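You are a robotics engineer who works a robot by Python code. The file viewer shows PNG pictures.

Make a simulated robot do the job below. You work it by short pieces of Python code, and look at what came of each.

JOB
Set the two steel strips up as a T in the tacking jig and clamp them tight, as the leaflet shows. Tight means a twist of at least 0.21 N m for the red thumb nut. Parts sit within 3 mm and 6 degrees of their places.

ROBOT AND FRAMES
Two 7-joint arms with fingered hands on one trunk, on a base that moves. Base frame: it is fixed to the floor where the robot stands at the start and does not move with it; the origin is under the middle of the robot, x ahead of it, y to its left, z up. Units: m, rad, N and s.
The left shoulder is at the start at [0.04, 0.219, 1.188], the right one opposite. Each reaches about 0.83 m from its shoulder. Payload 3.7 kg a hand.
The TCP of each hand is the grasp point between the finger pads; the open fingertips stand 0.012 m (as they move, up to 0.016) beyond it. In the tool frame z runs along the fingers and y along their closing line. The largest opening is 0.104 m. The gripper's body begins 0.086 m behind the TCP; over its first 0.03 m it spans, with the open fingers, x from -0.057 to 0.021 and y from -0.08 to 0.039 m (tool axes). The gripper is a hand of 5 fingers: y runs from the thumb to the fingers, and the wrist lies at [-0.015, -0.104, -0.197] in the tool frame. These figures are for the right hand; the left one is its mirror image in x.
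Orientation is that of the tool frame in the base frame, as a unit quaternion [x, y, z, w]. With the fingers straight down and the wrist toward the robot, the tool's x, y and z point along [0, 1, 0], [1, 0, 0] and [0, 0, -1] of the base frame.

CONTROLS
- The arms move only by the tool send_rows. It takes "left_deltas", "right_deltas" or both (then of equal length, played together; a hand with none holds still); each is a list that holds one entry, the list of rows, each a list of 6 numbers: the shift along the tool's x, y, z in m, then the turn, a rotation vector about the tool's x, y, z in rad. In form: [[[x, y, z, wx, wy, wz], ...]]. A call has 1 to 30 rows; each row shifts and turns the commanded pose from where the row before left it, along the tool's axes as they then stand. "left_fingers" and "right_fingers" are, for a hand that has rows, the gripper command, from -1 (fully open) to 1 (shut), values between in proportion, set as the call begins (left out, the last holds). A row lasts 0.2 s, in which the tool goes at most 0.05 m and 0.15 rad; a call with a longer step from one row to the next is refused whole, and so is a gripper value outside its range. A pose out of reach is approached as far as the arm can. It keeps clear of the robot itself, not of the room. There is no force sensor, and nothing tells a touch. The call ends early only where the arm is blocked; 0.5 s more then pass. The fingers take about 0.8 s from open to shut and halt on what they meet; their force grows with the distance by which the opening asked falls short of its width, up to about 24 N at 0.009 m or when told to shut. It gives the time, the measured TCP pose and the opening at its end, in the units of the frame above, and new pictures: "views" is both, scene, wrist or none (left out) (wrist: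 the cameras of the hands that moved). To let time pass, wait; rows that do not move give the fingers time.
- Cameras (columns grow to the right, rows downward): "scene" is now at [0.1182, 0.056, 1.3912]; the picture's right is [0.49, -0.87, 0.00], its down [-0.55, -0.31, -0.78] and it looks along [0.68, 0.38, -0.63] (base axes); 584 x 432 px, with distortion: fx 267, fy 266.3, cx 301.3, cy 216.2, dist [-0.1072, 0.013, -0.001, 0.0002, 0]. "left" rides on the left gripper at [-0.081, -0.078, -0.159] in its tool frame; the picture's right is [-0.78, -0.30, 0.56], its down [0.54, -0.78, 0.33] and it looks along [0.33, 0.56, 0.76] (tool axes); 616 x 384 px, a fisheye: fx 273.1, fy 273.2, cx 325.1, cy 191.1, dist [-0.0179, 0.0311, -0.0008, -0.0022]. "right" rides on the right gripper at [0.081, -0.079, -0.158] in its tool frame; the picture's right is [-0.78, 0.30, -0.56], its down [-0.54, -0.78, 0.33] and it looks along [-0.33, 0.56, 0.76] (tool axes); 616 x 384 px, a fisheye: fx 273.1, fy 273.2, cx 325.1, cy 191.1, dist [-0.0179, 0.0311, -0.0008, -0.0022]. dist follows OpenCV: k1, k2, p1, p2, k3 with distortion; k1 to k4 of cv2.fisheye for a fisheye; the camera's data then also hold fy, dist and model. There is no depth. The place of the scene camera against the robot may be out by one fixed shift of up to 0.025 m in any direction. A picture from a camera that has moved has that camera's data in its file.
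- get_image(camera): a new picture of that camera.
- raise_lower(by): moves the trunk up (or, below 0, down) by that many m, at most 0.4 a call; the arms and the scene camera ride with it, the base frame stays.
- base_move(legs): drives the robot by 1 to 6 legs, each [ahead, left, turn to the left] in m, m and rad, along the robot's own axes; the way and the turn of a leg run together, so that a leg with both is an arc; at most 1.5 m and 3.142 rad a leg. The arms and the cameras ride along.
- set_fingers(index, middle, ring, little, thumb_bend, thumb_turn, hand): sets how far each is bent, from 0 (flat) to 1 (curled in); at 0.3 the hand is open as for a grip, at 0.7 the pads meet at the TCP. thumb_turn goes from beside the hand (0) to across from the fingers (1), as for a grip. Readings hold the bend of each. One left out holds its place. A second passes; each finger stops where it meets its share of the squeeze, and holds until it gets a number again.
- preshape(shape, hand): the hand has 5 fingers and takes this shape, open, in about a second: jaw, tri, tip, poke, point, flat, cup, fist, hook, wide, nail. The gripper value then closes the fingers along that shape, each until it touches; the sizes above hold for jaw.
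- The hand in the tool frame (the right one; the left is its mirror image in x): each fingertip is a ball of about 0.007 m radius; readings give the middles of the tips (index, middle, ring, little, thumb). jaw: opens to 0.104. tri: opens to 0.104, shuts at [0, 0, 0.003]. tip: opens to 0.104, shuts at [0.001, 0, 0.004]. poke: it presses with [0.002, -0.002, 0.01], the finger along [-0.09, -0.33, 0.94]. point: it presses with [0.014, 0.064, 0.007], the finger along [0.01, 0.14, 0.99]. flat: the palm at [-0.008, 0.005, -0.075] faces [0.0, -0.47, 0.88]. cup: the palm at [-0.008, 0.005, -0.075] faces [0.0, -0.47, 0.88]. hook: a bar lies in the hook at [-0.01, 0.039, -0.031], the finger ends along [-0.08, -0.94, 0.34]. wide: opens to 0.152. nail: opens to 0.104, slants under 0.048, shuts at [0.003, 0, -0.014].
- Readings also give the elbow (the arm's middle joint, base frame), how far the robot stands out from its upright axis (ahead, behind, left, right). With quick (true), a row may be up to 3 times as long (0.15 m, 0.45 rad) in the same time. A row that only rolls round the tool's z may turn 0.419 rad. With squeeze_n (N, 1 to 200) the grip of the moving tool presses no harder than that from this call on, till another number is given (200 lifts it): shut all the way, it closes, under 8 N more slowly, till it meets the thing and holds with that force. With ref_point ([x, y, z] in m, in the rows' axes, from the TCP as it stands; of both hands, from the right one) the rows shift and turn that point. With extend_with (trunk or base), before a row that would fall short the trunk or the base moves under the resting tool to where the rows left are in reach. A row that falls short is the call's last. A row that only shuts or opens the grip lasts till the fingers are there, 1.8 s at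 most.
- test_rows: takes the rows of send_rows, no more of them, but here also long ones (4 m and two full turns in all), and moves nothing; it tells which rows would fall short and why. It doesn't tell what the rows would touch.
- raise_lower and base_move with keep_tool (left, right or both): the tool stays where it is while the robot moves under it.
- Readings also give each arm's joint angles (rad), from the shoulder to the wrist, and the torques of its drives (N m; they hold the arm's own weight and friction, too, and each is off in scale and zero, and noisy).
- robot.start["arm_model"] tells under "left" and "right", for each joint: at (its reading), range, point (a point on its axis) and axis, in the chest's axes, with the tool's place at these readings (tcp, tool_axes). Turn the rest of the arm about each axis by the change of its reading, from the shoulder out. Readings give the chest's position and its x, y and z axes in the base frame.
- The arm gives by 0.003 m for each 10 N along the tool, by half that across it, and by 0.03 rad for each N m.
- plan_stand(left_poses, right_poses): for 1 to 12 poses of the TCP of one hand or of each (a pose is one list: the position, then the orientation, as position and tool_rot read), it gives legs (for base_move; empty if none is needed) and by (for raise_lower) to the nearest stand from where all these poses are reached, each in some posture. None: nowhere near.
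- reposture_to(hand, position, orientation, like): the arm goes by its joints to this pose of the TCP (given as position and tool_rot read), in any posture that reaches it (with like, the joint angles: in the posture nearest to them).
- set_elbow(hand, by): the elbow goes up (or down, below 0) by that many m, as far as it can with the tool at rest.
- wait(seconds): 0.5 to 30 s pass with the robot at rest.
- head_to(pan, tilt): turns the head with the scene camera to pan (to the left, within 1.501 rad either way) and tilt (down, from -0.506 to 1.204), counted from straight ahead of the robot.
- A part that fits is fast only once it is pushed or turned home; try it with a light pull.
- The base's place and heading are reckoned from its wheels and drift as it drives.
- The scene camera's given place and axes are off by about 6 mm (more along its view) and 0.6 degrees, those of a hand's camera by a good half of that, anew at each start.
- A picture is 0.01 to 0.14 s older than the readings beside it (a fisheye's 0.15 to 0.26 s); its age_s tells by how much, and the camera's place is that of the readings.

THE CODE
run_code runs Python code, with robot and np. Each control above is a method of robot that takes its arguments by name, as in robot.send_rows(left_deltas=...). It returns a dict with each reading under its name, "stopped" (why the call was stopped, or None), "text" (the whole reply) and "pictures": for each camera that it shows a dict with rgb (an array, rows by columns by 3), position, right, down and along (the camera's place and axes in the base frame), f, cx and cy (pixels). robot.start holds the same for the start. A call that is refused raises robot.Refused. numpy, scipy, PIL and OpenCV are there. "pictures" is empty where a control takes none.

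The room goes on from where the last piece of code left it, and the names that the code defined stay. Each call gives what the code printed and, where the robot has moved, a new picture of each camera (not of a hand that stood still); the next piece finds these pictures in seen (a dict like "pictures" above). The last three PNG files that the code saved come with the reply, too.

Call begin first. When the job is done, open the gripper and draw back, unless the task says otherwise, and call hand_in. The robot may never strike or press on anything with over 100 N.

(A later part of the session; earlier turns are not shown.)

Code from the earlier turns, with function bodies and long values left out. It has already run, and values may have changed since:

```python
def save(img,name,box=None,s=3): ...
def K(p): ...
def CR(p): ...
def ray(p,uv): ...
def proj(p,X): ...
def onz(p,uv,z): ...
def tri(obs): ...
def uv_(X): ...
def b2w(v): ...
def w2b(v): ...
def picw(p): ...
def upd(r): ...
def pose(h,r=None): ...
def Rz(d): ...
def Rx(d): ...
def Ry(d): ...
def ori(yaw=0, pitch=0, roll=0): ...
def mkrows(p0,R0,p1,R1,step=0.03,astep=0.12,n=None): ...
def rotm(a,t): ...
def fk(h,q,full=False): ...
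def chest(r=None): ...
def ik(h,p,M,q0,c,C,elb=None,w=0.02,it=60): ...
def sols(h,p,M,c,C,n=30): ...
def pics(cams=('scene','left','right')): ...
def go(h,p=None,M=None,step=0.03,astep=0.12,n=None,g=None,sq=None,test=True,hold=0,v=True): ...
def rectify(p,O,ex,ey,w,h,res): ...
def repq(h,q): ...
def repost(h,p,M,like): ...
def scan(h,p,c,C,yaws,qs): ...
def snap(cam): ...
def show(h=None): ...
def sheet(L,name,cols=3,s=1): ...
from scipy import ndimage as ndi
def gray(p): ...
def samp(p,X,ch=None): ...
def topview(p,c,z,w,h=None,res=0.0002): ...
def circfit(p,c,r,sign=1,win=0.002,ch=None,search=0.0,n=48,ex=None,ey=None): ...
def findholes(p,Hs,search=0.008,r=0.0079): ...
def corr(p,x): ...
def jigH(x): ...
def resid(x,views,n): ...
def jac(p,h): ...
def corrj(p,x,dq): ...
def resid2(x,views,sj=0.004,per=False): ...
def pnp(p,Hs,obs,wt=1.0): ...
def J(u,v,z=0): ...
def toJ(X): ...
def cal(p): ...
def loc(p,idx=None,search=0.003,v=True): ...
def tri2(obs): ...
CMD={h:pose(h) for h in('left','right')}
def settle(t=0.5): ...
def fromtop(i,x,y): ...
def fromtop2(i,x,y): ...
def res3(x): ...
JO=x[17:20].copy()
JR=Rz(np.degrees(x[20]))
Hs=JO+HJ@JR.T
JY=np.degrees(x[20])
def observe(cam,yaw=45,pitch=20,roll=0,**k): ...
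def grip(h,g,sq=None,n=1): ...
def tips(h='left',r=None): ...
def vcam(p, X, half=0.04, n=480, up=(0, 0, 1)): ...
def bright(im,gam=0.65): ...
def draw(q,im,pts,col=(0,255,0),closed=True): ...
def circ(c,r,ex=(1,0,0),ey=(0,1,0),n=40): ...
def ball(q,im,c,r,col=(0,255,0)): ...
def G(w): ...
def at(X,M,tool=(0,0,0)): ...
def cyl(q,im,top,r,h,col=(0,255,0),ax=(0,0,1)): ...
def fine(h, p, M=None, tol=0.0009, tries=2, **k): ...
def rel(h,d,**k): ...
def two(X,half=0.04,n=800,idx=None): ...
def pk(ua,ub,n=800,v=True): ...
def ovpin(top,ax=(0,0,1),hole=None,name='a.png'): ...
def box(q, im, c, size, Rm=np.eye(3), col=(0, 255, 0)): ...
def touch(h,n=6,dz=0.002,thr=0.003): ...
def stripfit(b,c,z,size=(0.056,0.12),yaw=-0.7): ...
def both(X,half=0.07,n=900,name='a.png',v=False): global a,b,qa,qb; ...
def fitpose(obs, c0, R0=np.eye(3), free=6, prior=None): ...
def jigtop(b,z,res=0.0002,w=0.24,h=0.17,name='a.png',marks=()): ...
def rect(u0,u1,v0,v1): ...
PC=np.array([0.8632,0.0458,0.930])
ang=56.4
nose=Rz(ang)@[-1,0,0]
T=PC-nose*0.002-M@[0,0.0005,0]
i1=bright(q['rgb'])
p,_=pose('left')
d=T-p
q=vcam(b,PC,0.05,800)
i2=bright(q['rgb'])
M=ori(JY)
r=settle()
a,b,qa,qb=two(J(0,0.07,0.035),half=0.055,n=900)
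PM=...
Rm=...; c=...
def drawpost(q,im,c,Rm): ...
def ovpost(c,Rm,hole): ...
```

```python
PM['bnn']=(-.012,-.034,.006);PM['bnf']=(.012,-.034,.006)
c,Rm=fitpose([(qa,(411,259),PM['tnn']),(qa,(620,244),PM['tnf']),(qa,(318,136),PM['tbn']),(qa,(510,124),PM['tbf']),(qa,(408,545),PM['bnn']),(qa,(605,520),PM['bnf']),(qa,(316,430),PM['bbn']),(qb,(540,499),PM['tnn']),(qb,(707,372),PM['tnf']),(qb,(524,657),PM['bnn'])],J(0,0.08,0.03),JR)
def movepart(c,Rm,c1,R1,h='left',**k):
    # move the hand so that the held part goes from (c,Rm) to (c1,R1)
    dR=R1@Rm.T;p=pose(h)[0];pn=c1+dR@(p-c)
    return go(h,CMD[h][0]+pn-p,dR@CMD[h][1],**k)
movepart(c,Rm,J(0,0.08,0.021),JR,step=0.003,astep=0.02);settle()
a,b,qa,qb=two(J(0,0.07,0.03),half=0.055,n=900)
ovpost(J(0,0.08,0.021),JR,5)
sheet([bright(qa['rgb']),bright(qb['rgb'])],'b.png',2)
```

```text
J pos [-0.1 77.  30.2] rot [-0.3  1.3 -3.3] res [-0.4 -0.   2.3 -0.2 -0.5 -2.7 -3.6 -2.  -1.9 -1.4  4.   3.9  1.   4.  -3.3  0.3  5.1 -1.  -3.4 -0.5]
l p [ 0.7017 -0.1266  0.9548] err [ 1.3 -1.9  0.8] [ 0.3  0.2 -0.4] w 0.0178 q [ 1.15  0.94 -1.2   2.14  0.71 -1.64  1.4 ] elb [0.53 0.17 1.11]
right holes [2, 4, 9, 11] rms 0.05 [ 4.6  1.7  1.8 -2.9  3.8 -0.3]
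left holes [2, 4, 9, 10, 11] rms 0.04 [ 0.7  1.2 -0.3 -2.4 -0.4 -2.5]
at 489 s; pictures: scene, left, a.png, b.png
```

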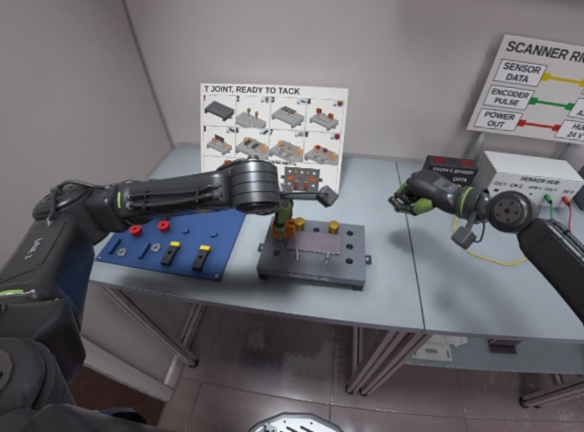

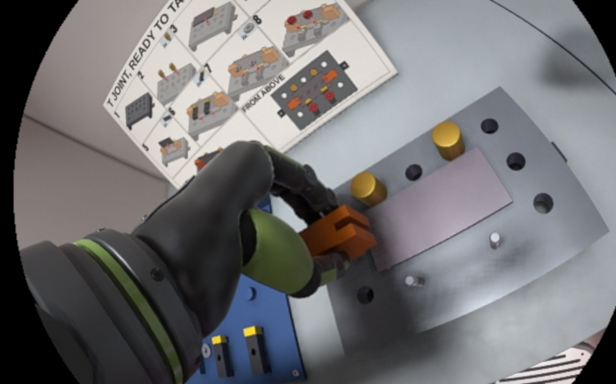

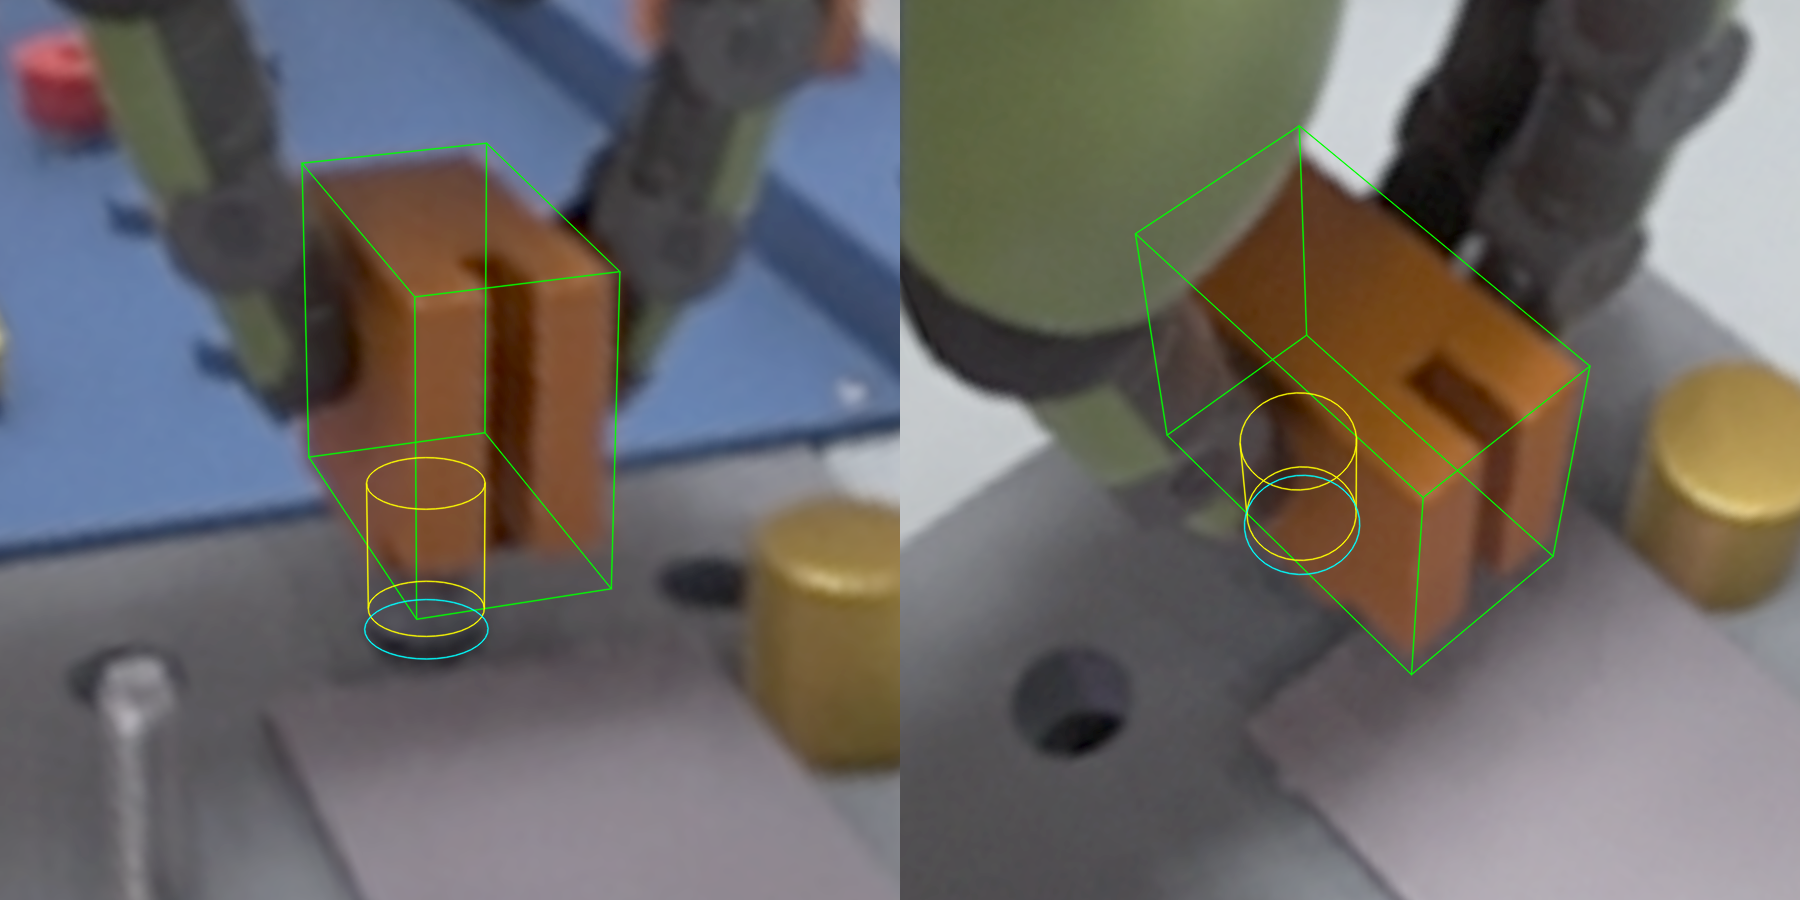

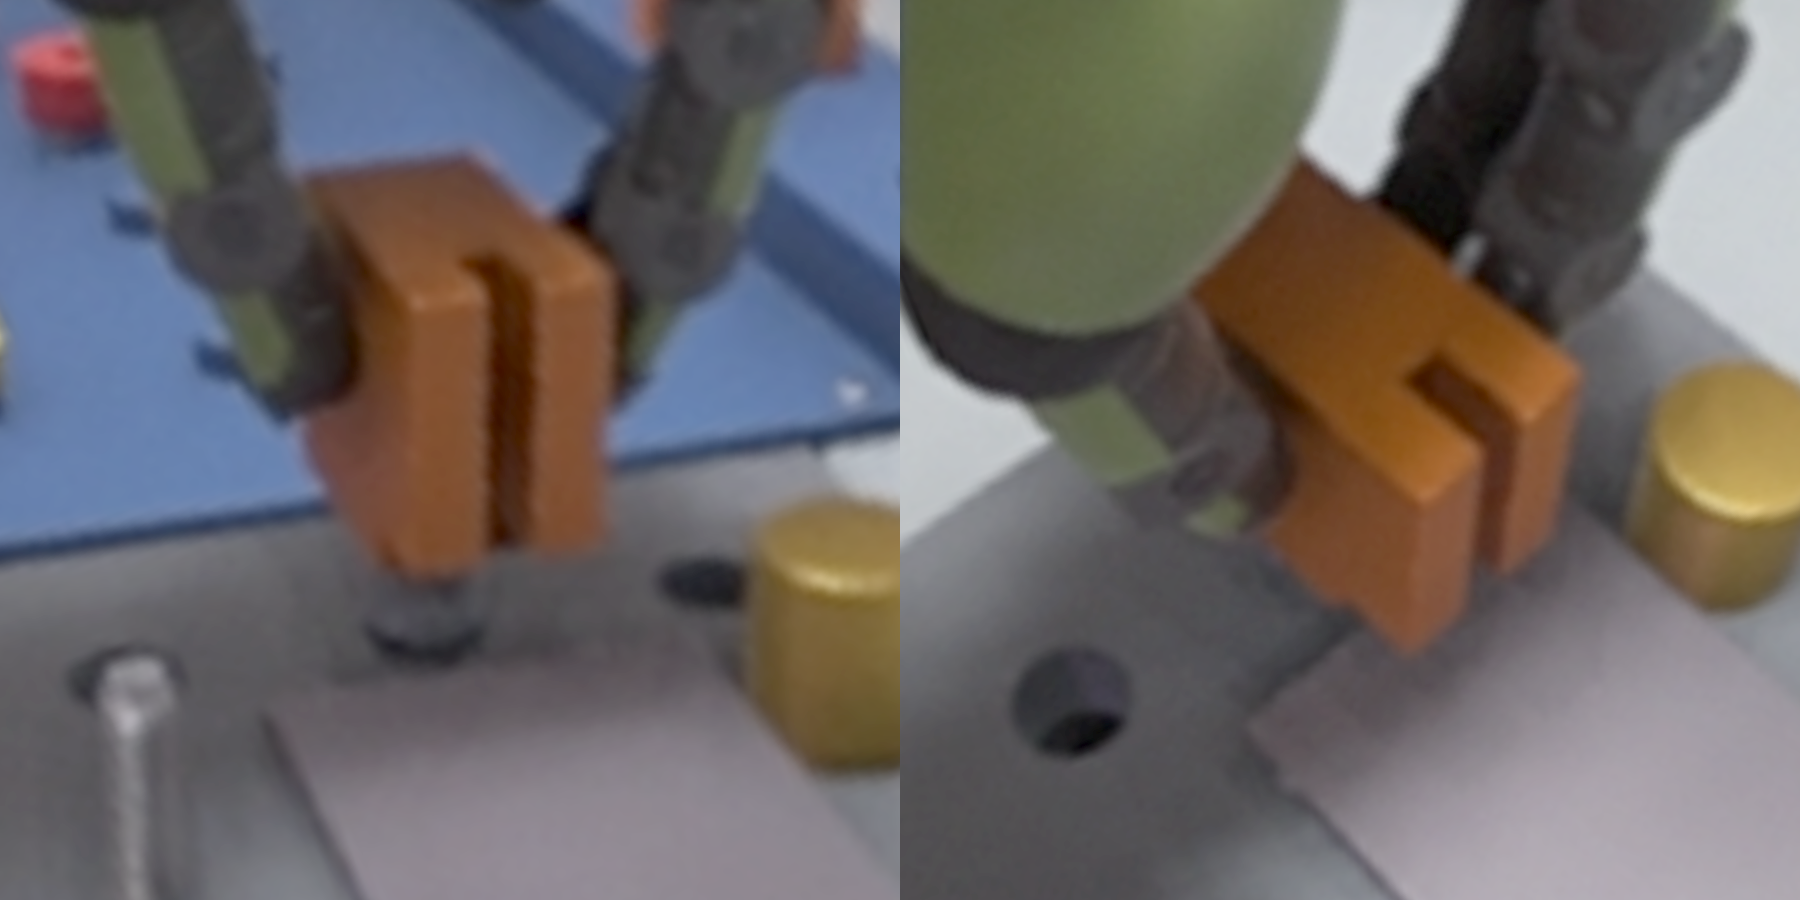

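```python
rel('left',JR@[0.0005,0,-0.001],v=False)
rel('left',[0,0,-0.010],step=0.002);r=settle();show('left');print(r['left_joint torques'])
a,b,qa,qb=two(J(0,0.07,0.025),half=0.055,n=900)
ovpost(J(0,0.08,0.009),JR,5)
```

```text
l p [ 0.701  -0.1248  0.9437] err [ 0.2 -0.1  0.7] [ 0.2  0.1 -0.4] w 0.0182 q [ 1.13  0.94 -1.22  2.14  0.68 -1.62  1.41] elb [0.53 0.17 1.1 ]
l p [ 0.7008 -0.125   0.9436] err [-0.  -0.3  0.6] [ 0.2  0.1 -0.4] w 0.0182 q [ 1.13  0.94 -1.22  2.14  0.68 -1.62  1.41] elb [0.53 0.17 1.1 ]
[12.55, 1.86, 5.93, 2.55, -0.84, 0.2, 0.08]
right holes [2, 4, 9, 11] rms 0.05 [ 4.8  1.7  1.7 -3.   3.6 -0.2]
left holes [2, 4, 9, 10, 11] rms 0.05 [ 0.6  0.9  0.2 -1.  -0.  -1.9]
at 492 s; pictures: scene, left, a.png
```

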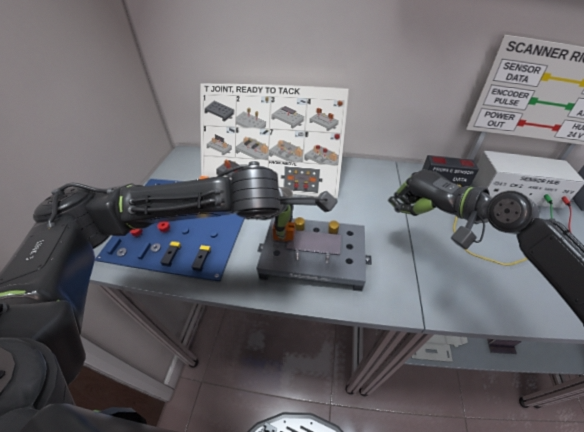

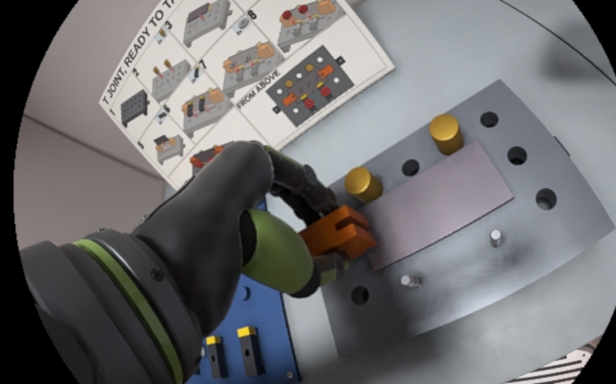

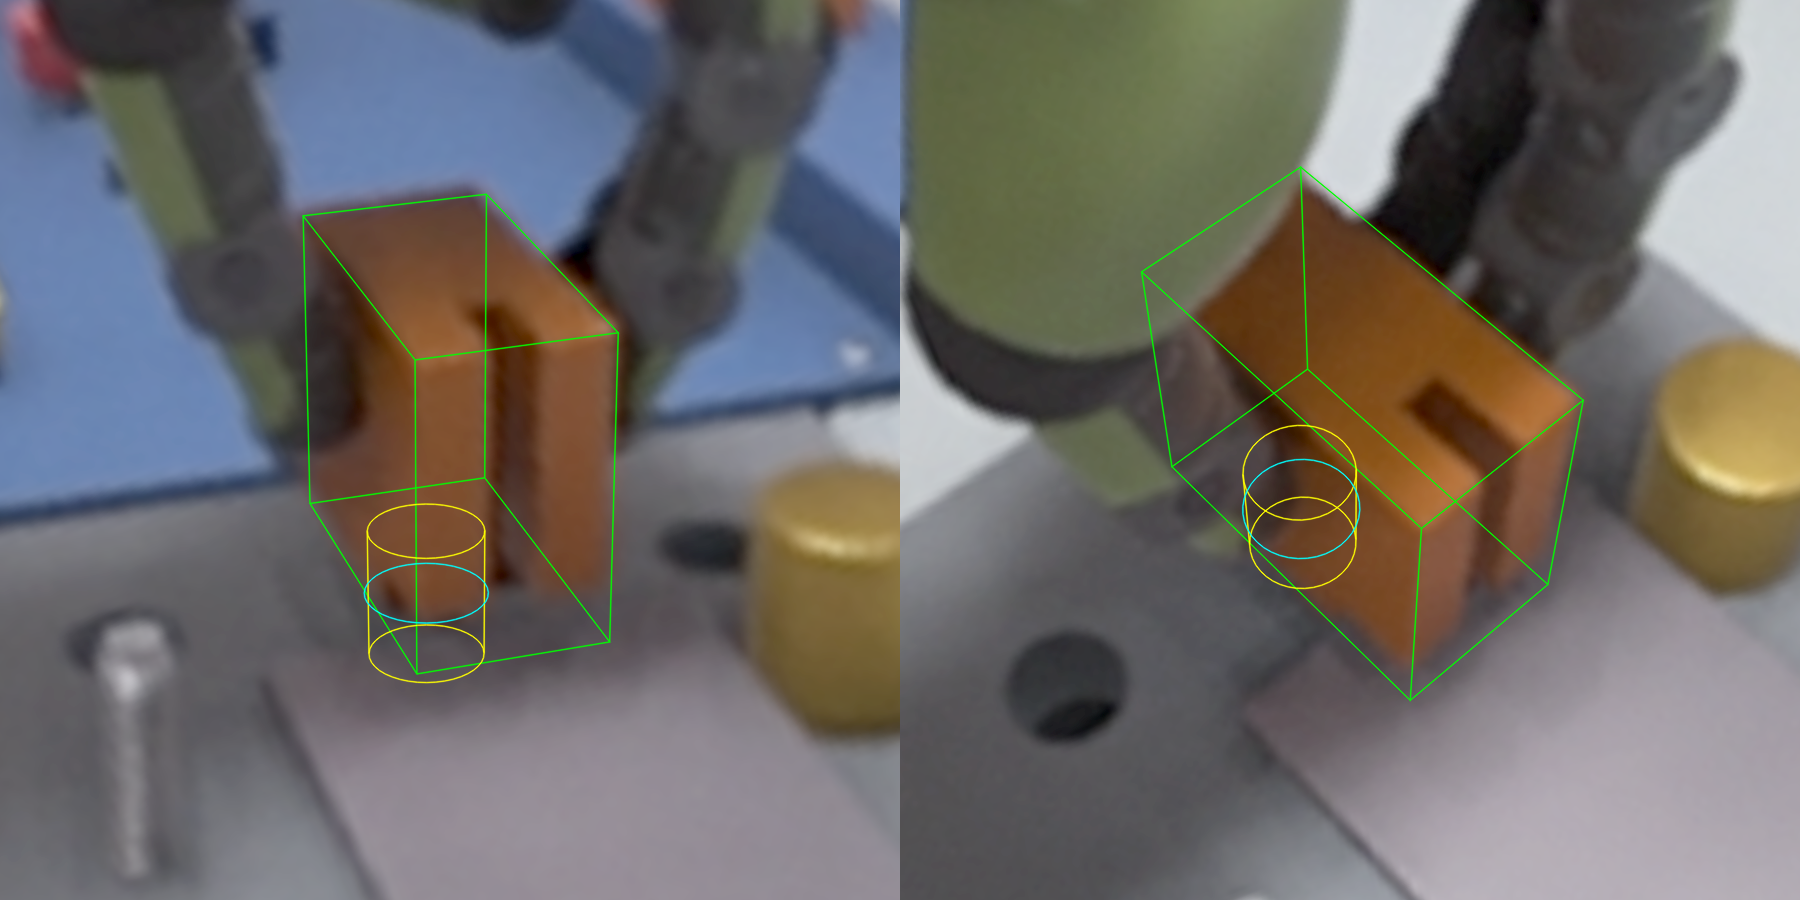

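```python
rel('left',[0,0,-0.0115],step=0.002);r=settle();show('left');print(r['left_joint torques'])
a,b,qa,qb=two(J(0,0.07,0.02),half=0.055,n=900)
ovpost(J(0,0.08,0.0),JR,5)
```

```text
l p [ 0.7021 -0.1255  0.9373] err [ 1.3 -0.9  5.8] [ 0.  -0.2  0.4] w 0.0187 q [ 1.11  0.94 -1.22  2.13  0.66 -1.61  1.42] elb [0.53 0.17 1.1 ]
l p [ 0.7022 -0.1256  0.9373] err [ 1.3 -0.9  5.8] [ 0.  -0.1  0.3] w 0.0187 q [ 1.11  0.94 -1.22  2.13  0.66 -1.61  1.42] elb [0.53 0.17 1.1 ]
[8.84, 1.15, 2.87, 1.52, 0.02, 0.52, 0.08]
right holes [2, 4, 9, 11] rms 0.06 [ 4.3  2.1 -0.9 -2.6  2.6  0.1]
left holes [2, 4, 9, 10, 11] rms 0.05 [ 0.3  0.4 -0.2  0.9 -1.8 -3.2]
at 493 s; pictures: scene, left, a.png
```

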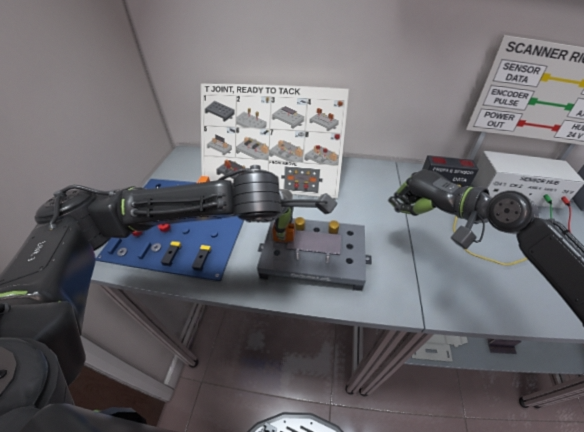

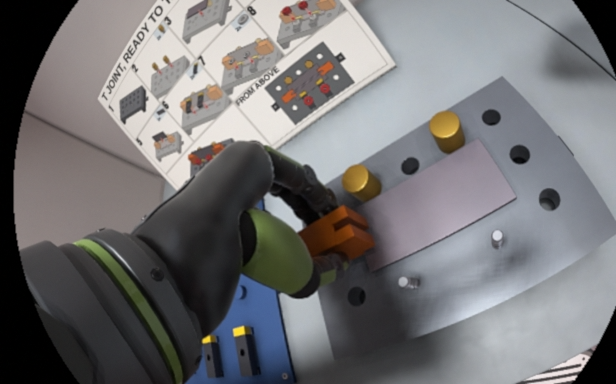

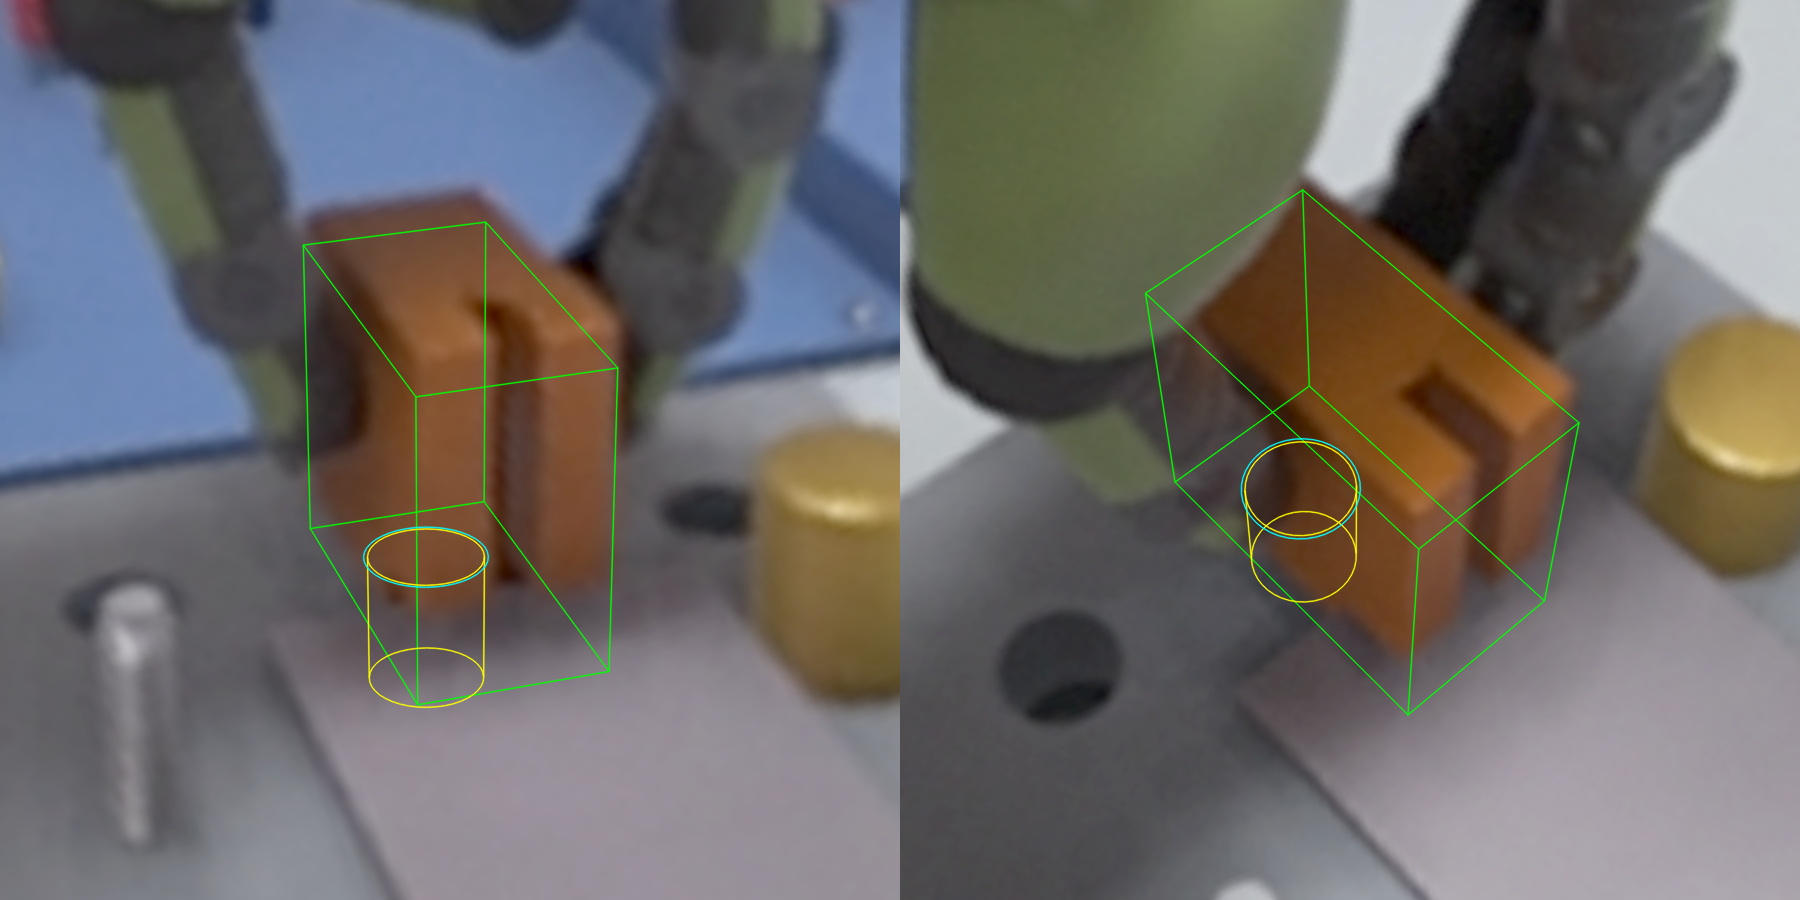

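```python
rel('left',[0,0,0.009],step=0.002);settle()
a,b,qa,qb=two(J(0,0.062,0.012),half=0.035,n=900)
sheet([bright(qa['rgb'],0.55),bright(qb['rgb'],0.55)],'a.png',2)
jigtop(b,0.003,name='b.png',w=0.18,h=0.09,res=0.00012,marks=[rect(-0.028,0.028,-0.06,0.06)]);
```

```text
l p [ 0.7016 -0.1255  0.9404] err [ 0.7 -0.9 -0.1] [0.2 0.3 0.1] w 0.0186 q [ 1.13  0.94 -1.24  2.13  0.68 -1.61  1.43] elb [0.53 0.17 1.11]
right holes [2, 4, 9, 11] rms 0.05 [ 5.3  2.4  1.  -1.4  3.1 -1.2]
left holes [2, 4, 9, 10, 11] rms 0.06 [ 0.8 -0.5 -0.1 -0.1 -0.3 -1.3]
at 495 s; pictures: scene, left, a.png, b.png
```

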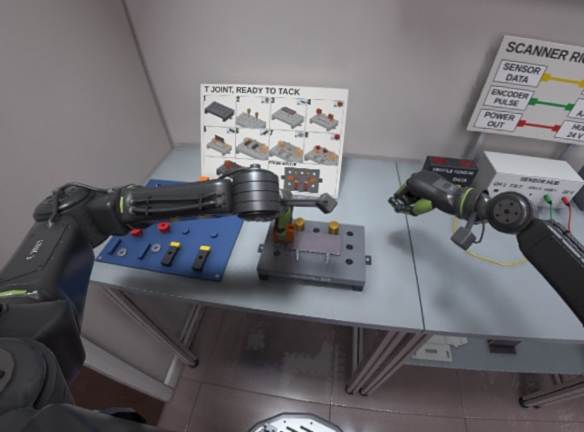

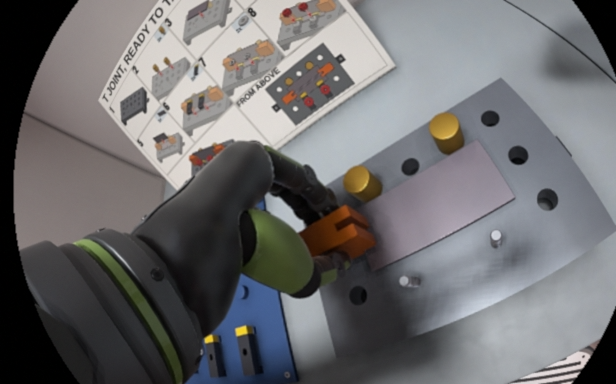

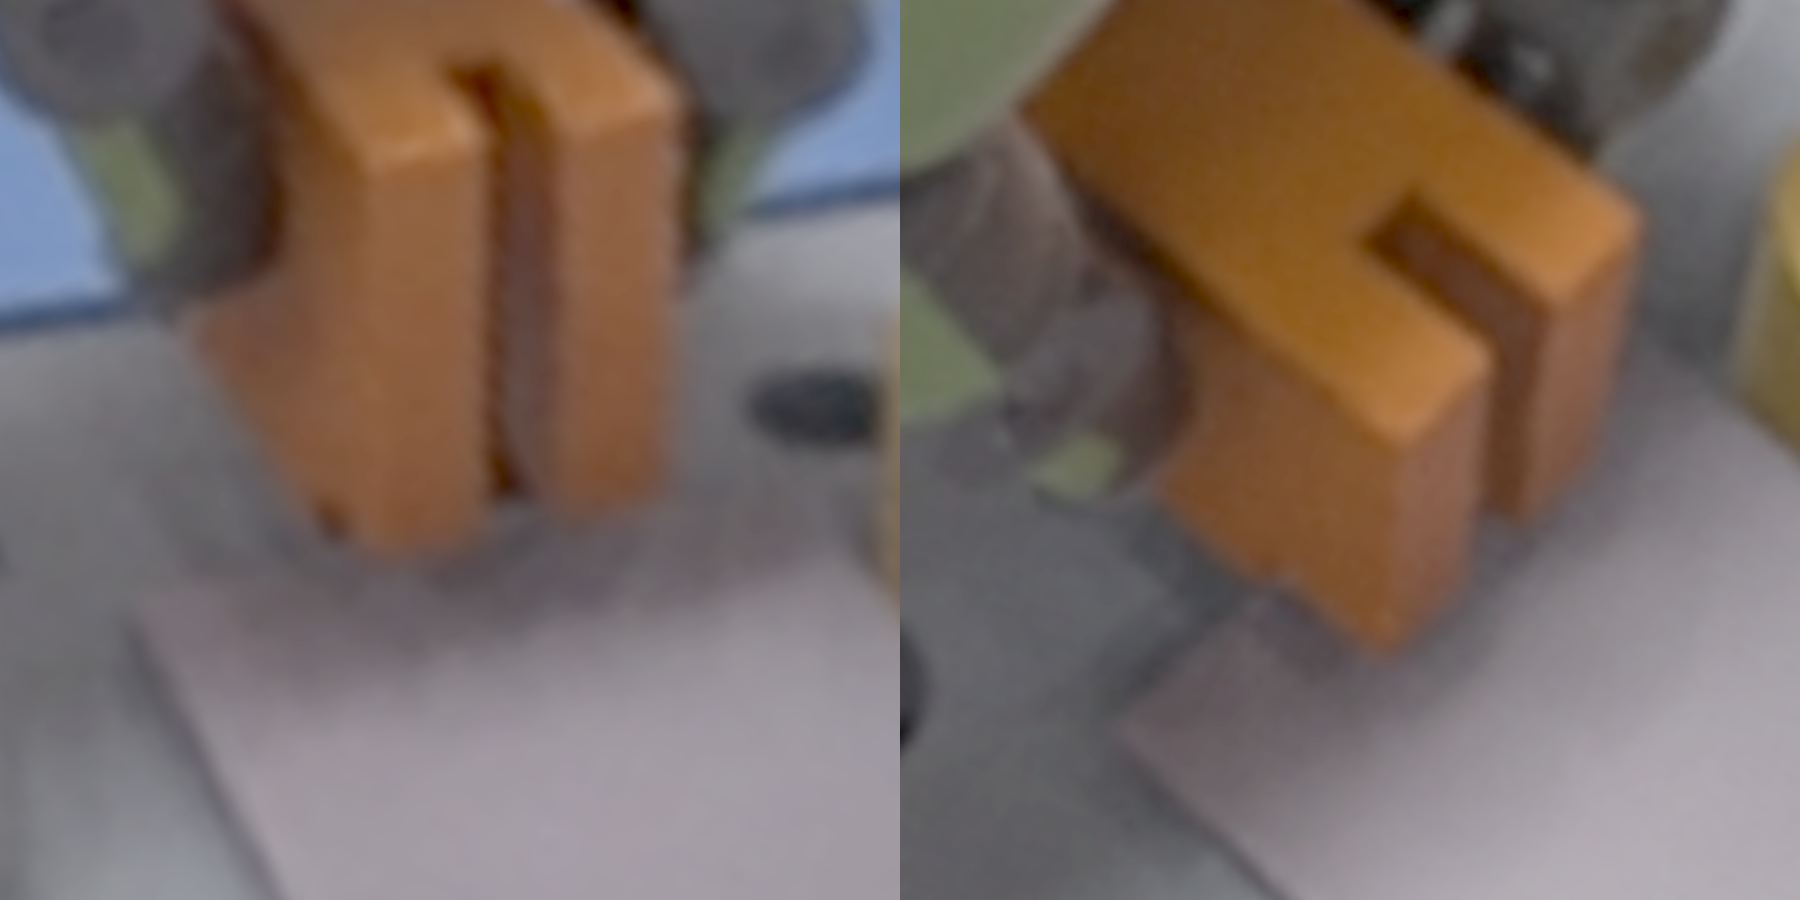

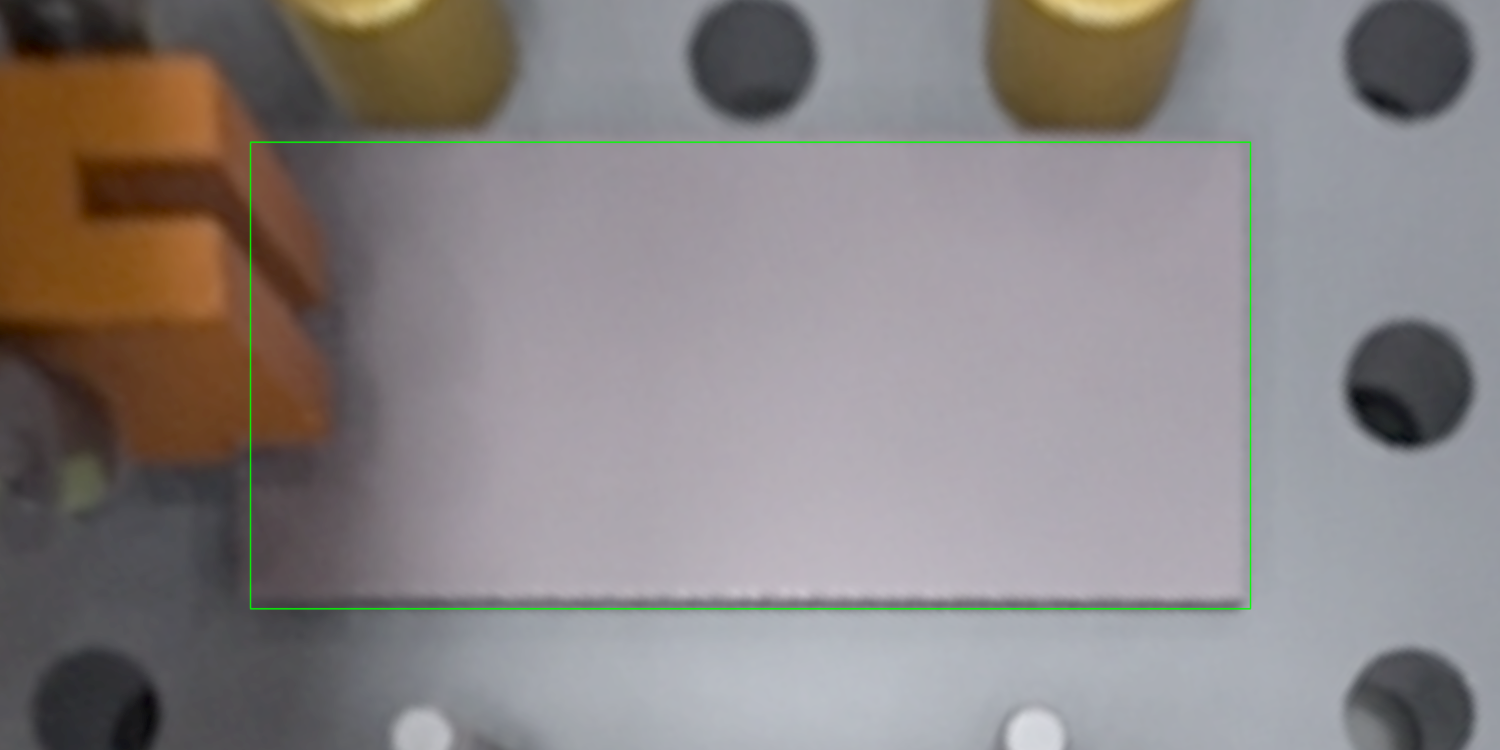

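```python
def onplane(q,uv,P0,n):
    d=ray(q,uv);o=q['position'];return o+d*np.dot(np.asarray(P0)-o,n)/np.dot(d,n)
X=pk((372,168),(1403,446),n=900);X2=pk((682,105),(1640,212),n=900)
for uv in [(365,592),(385,572),(487,662)]:
    print(toJ(onplane(qb,uv,X,JR[:,0]))*1000)
rel('left',JR@[0,0.0015,0]);settle()
rel('left',JR@[0,0,-0.008],step=0.0015);r=settle();show('left');print(r['left_joint torques'])
a,b,qa,qb=two(J(0,0.07,0.02),half=0.055,n=900)
ovpost(J(0,0.08,0.0),JR,5)
```

```text
[-11.3  45.7  44.9] [[0.0, -0.0], [-0.0, 0.0]]
[12.6 47.1 45.7] [[-0.2, 0.1], [0.2, -0.2]]
[-11.3371  59.9196   6.2665]
[-11.3371  57.4902  12.6861]
[-11.3371  46.6063  13.0136]
l p [ 0.7008 -0.1236  0.9398] err [-0.1 -0.4 -0.7] [0.1 0.3 0.1] w 0.0186 q [ 1.13  0.95 -1.24  2.14  0.68 -1.61  1.43] elb [0.53 0.17 1.11]
l p [ 0.7008 -0.1238  0.937 ] err [-0.1 -0.6  4.5] [-0.   0.   0.2] w 0.0188 q [ 1.12  0.95 -1.24  2.13  0.66 -1.6   1.43] elb [0.53 0.17 1.11]
l p [ 0.7007 -0.1239  0.937 ] err [-0.1 -0.7  4.5] [-0.   0.   0.2] w 0.0188 q [ 1.12  0.95 -1.24  2.13  0.66 -1.6   1.43] elb [0.53 0.17 1.11]
[9.36, 2.23, 3.76, 1.82, -0.15, 0.26, 0.02]
right holes [2, 4, 9, 11] rms 0.06 [ 5.5  2.4  0.9 -1.9  3.1 -1.1]
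left holes [2, 4, 9, 10, 11] rms 0.06 [ 0.9 -0.2 -0.1 -0.4 -1.3 -1.6]
at 498 s; pictures: scene, left, a.png
```

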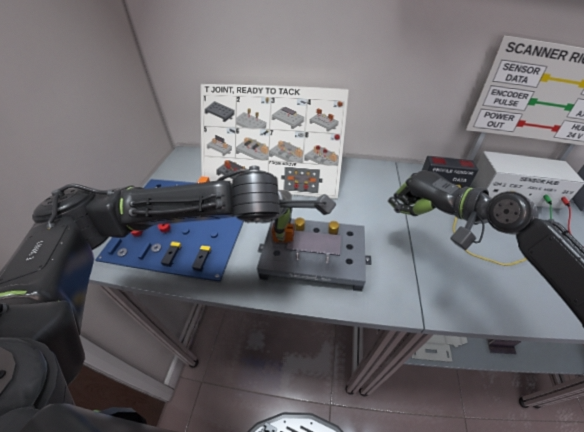

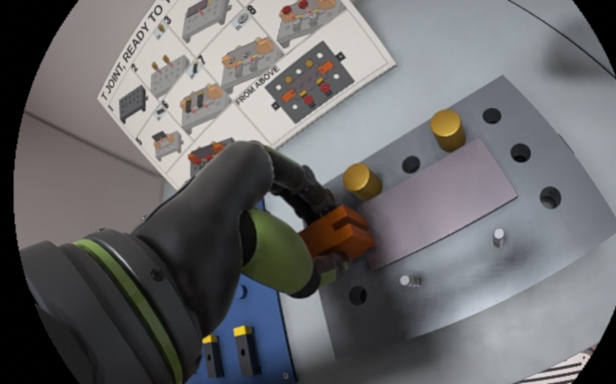

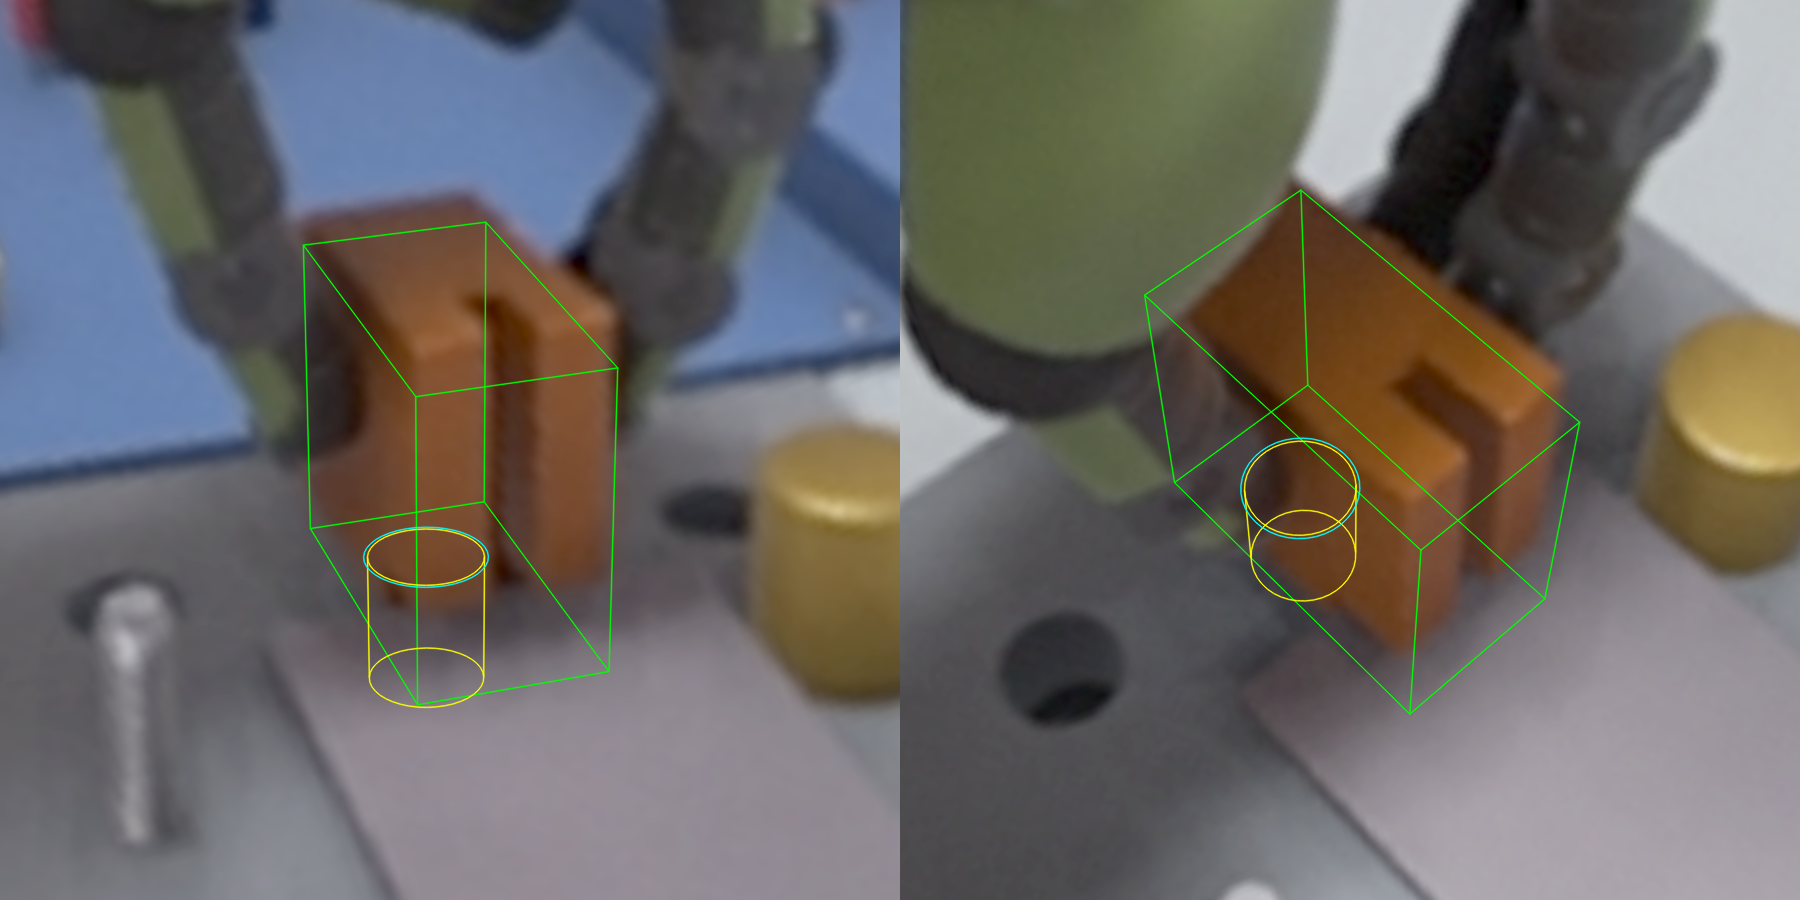

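```python
rel('left',JR@[0,-0.001,0.024],step=0.003);settle()
go('left',CMD['left'][0]+JR@[0,-0.0085,0],Rz(-1.5)@CMD['left'][1],step=0.003);settle()
p,_=pose('left');rel('left',[0,0,0.9523-p[2]],step=0.002);settle();show('left')
def edgefit(b,z,u0,u1,v,win=0.003,along='u'):
    us=np.linspace(u0,u1,40);ds=np.arange(-win,win,0.00005)
    if along=='u': X=np.stack([np.repeat(us[:,None],len(ds),1),v+np.repeat(ds[None],len(us),0),np.full((len(us),len(ds)),z)],-1)
    else: X=np.stack([v+np.repeat(ds[None],len(us),0),np.repeat(us[:,None],len(ds),1),np.full((len(us),len(ds)),z)],-1)
    ch=b['rgb'].astype(np.float32).mean(2)
    V=samp(b,JO+X@JR.T,ch).mean(0);g=ndi.gaussian_filter1d(V,4,order=1)
    return round((v+ds[g.argmin()])*1000,2),round((v+ds[g.argmax()])*1000,2)
b=loc(snap('left'));print(edgefit(b,0.004,-0.02,0.02,-0.06))
a,b,qa,qb=two(J(0,0.065,0.015),half=0.045,n=800)
sheet([bright(qa['rgb'],0.55),bright(qb['rgb'],0.55)],'a.png',2)
```

```text
l p [ 0.7006 -0.1259  0.9565] err [-0.2 -1.7 -0. ] [0.1 0.3 0.1] w 0.0184 q [ 1.16  0.94 -1.21  2.14  0.72 -1.64  1.41] elb [0.53 0.17 1.11]
l p [ 0.7005 -0.1333  0.9569] err [-0.3 -0.6  0.4] [ 0.2  0.2 -0.1] w 0.0187 q [ 1.16  0.92 -1.21  2.14  0.71 -1.63  1.39] elb [0.54 0.16 1.11]
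l p [ 0.7028 -0.1328  0.9537] err [ 2.  -0.1  1.1] [ 0.1  0.1 -0.1] w 0.0187 q [ 1.16  0.92 -1.21  2.13  0.7  -1.63  1.39] elb [0.54 0.16 1.11]
l p [ 0.7027 -0.1326  0.9537] err [2.  0.1 1.1] [ 0.1  0.1 -0.1] w 0.0187 q [ 1.16  0.92 -1.21  2.13  0.7  -1.63  1.39] elb [0.54 0.16 1.11]
left holes [2, 4, 9, 10, 11] rms 0.04 [ 0.8 -0.8 -0.8 -0.4  0.9 -1.4]
(np.float64(-60.2), np.float64(-58.7))
right holes [2, 4, 9, 11] rms 0.05 [ 5.2  2.5  1.  -1.6  3.2 -1. ]
left holes [2, 4, 9, 10, 11] rms 0.04 [ 0.8 -0.8 -0.7 -0.5  1.  -1.4]
at 504 s; pictures: scene, left, a.png
```

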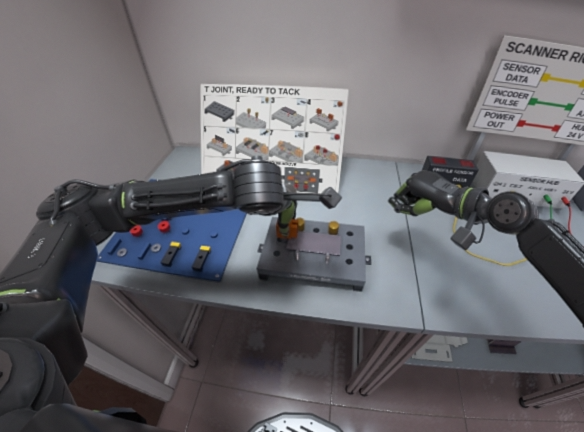

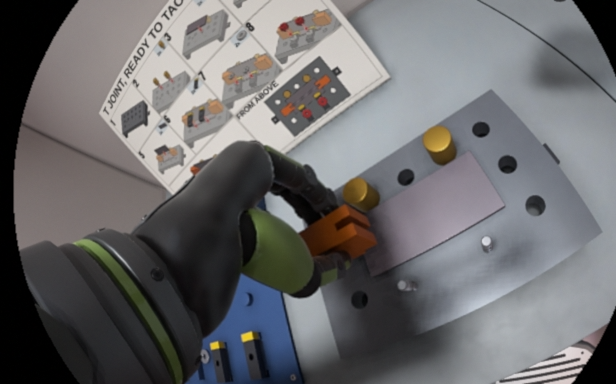

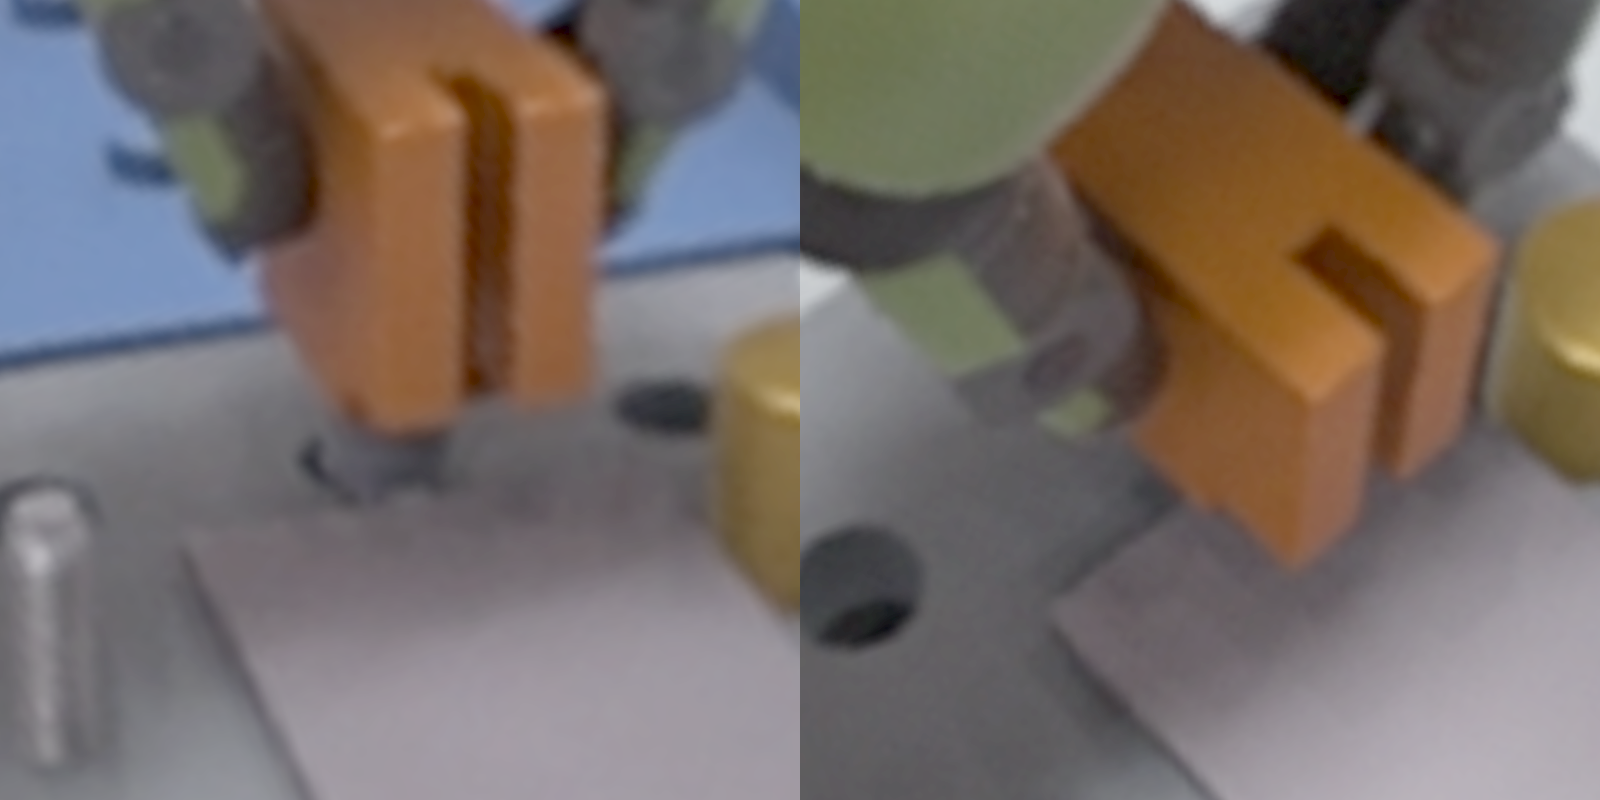

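```python
rel('left',JR@[-0.001,0,-0.0015]);settle()
for i in range(9):
    rel('left',JR@[0,-0.001,0],v=False,test=False);settle()
    b=loc(snap('left'),v=False);e=edgefit(b,0.004,-0.02,0.02,-0.06)[1];print(np.round(toJ(pose('left')[0])*1000,1),e)
    if e<-59.8: break
jigtop(b,0.004,name='b.png',w=0.18,h=0.09,res=0.00012,marks=[rect(-0.028,0.028,-0.06,0.06)]);
```

```text
l p [ 0.7001 -0.1341  0.9525] err [ 0.3 -1.4  1.4] [ 0.1  0.1 -0.1] w 0.018 q [ 1.15  0.92 -1.22  2.13  0.7  -1.62  1.4 ] elb [0.53 0.16 1.11]
[ 0.8 63.7 44.4] -58.7
[ 0.5 63.2 45.2] -58.7
[ 2.2 61.9 42.9] -58.7
[ 1.4 60.8 44.7] -59.05
[ 0.2 58.8 44.5] -60.45
at 511 s; pictures: scene, left, b.png
```

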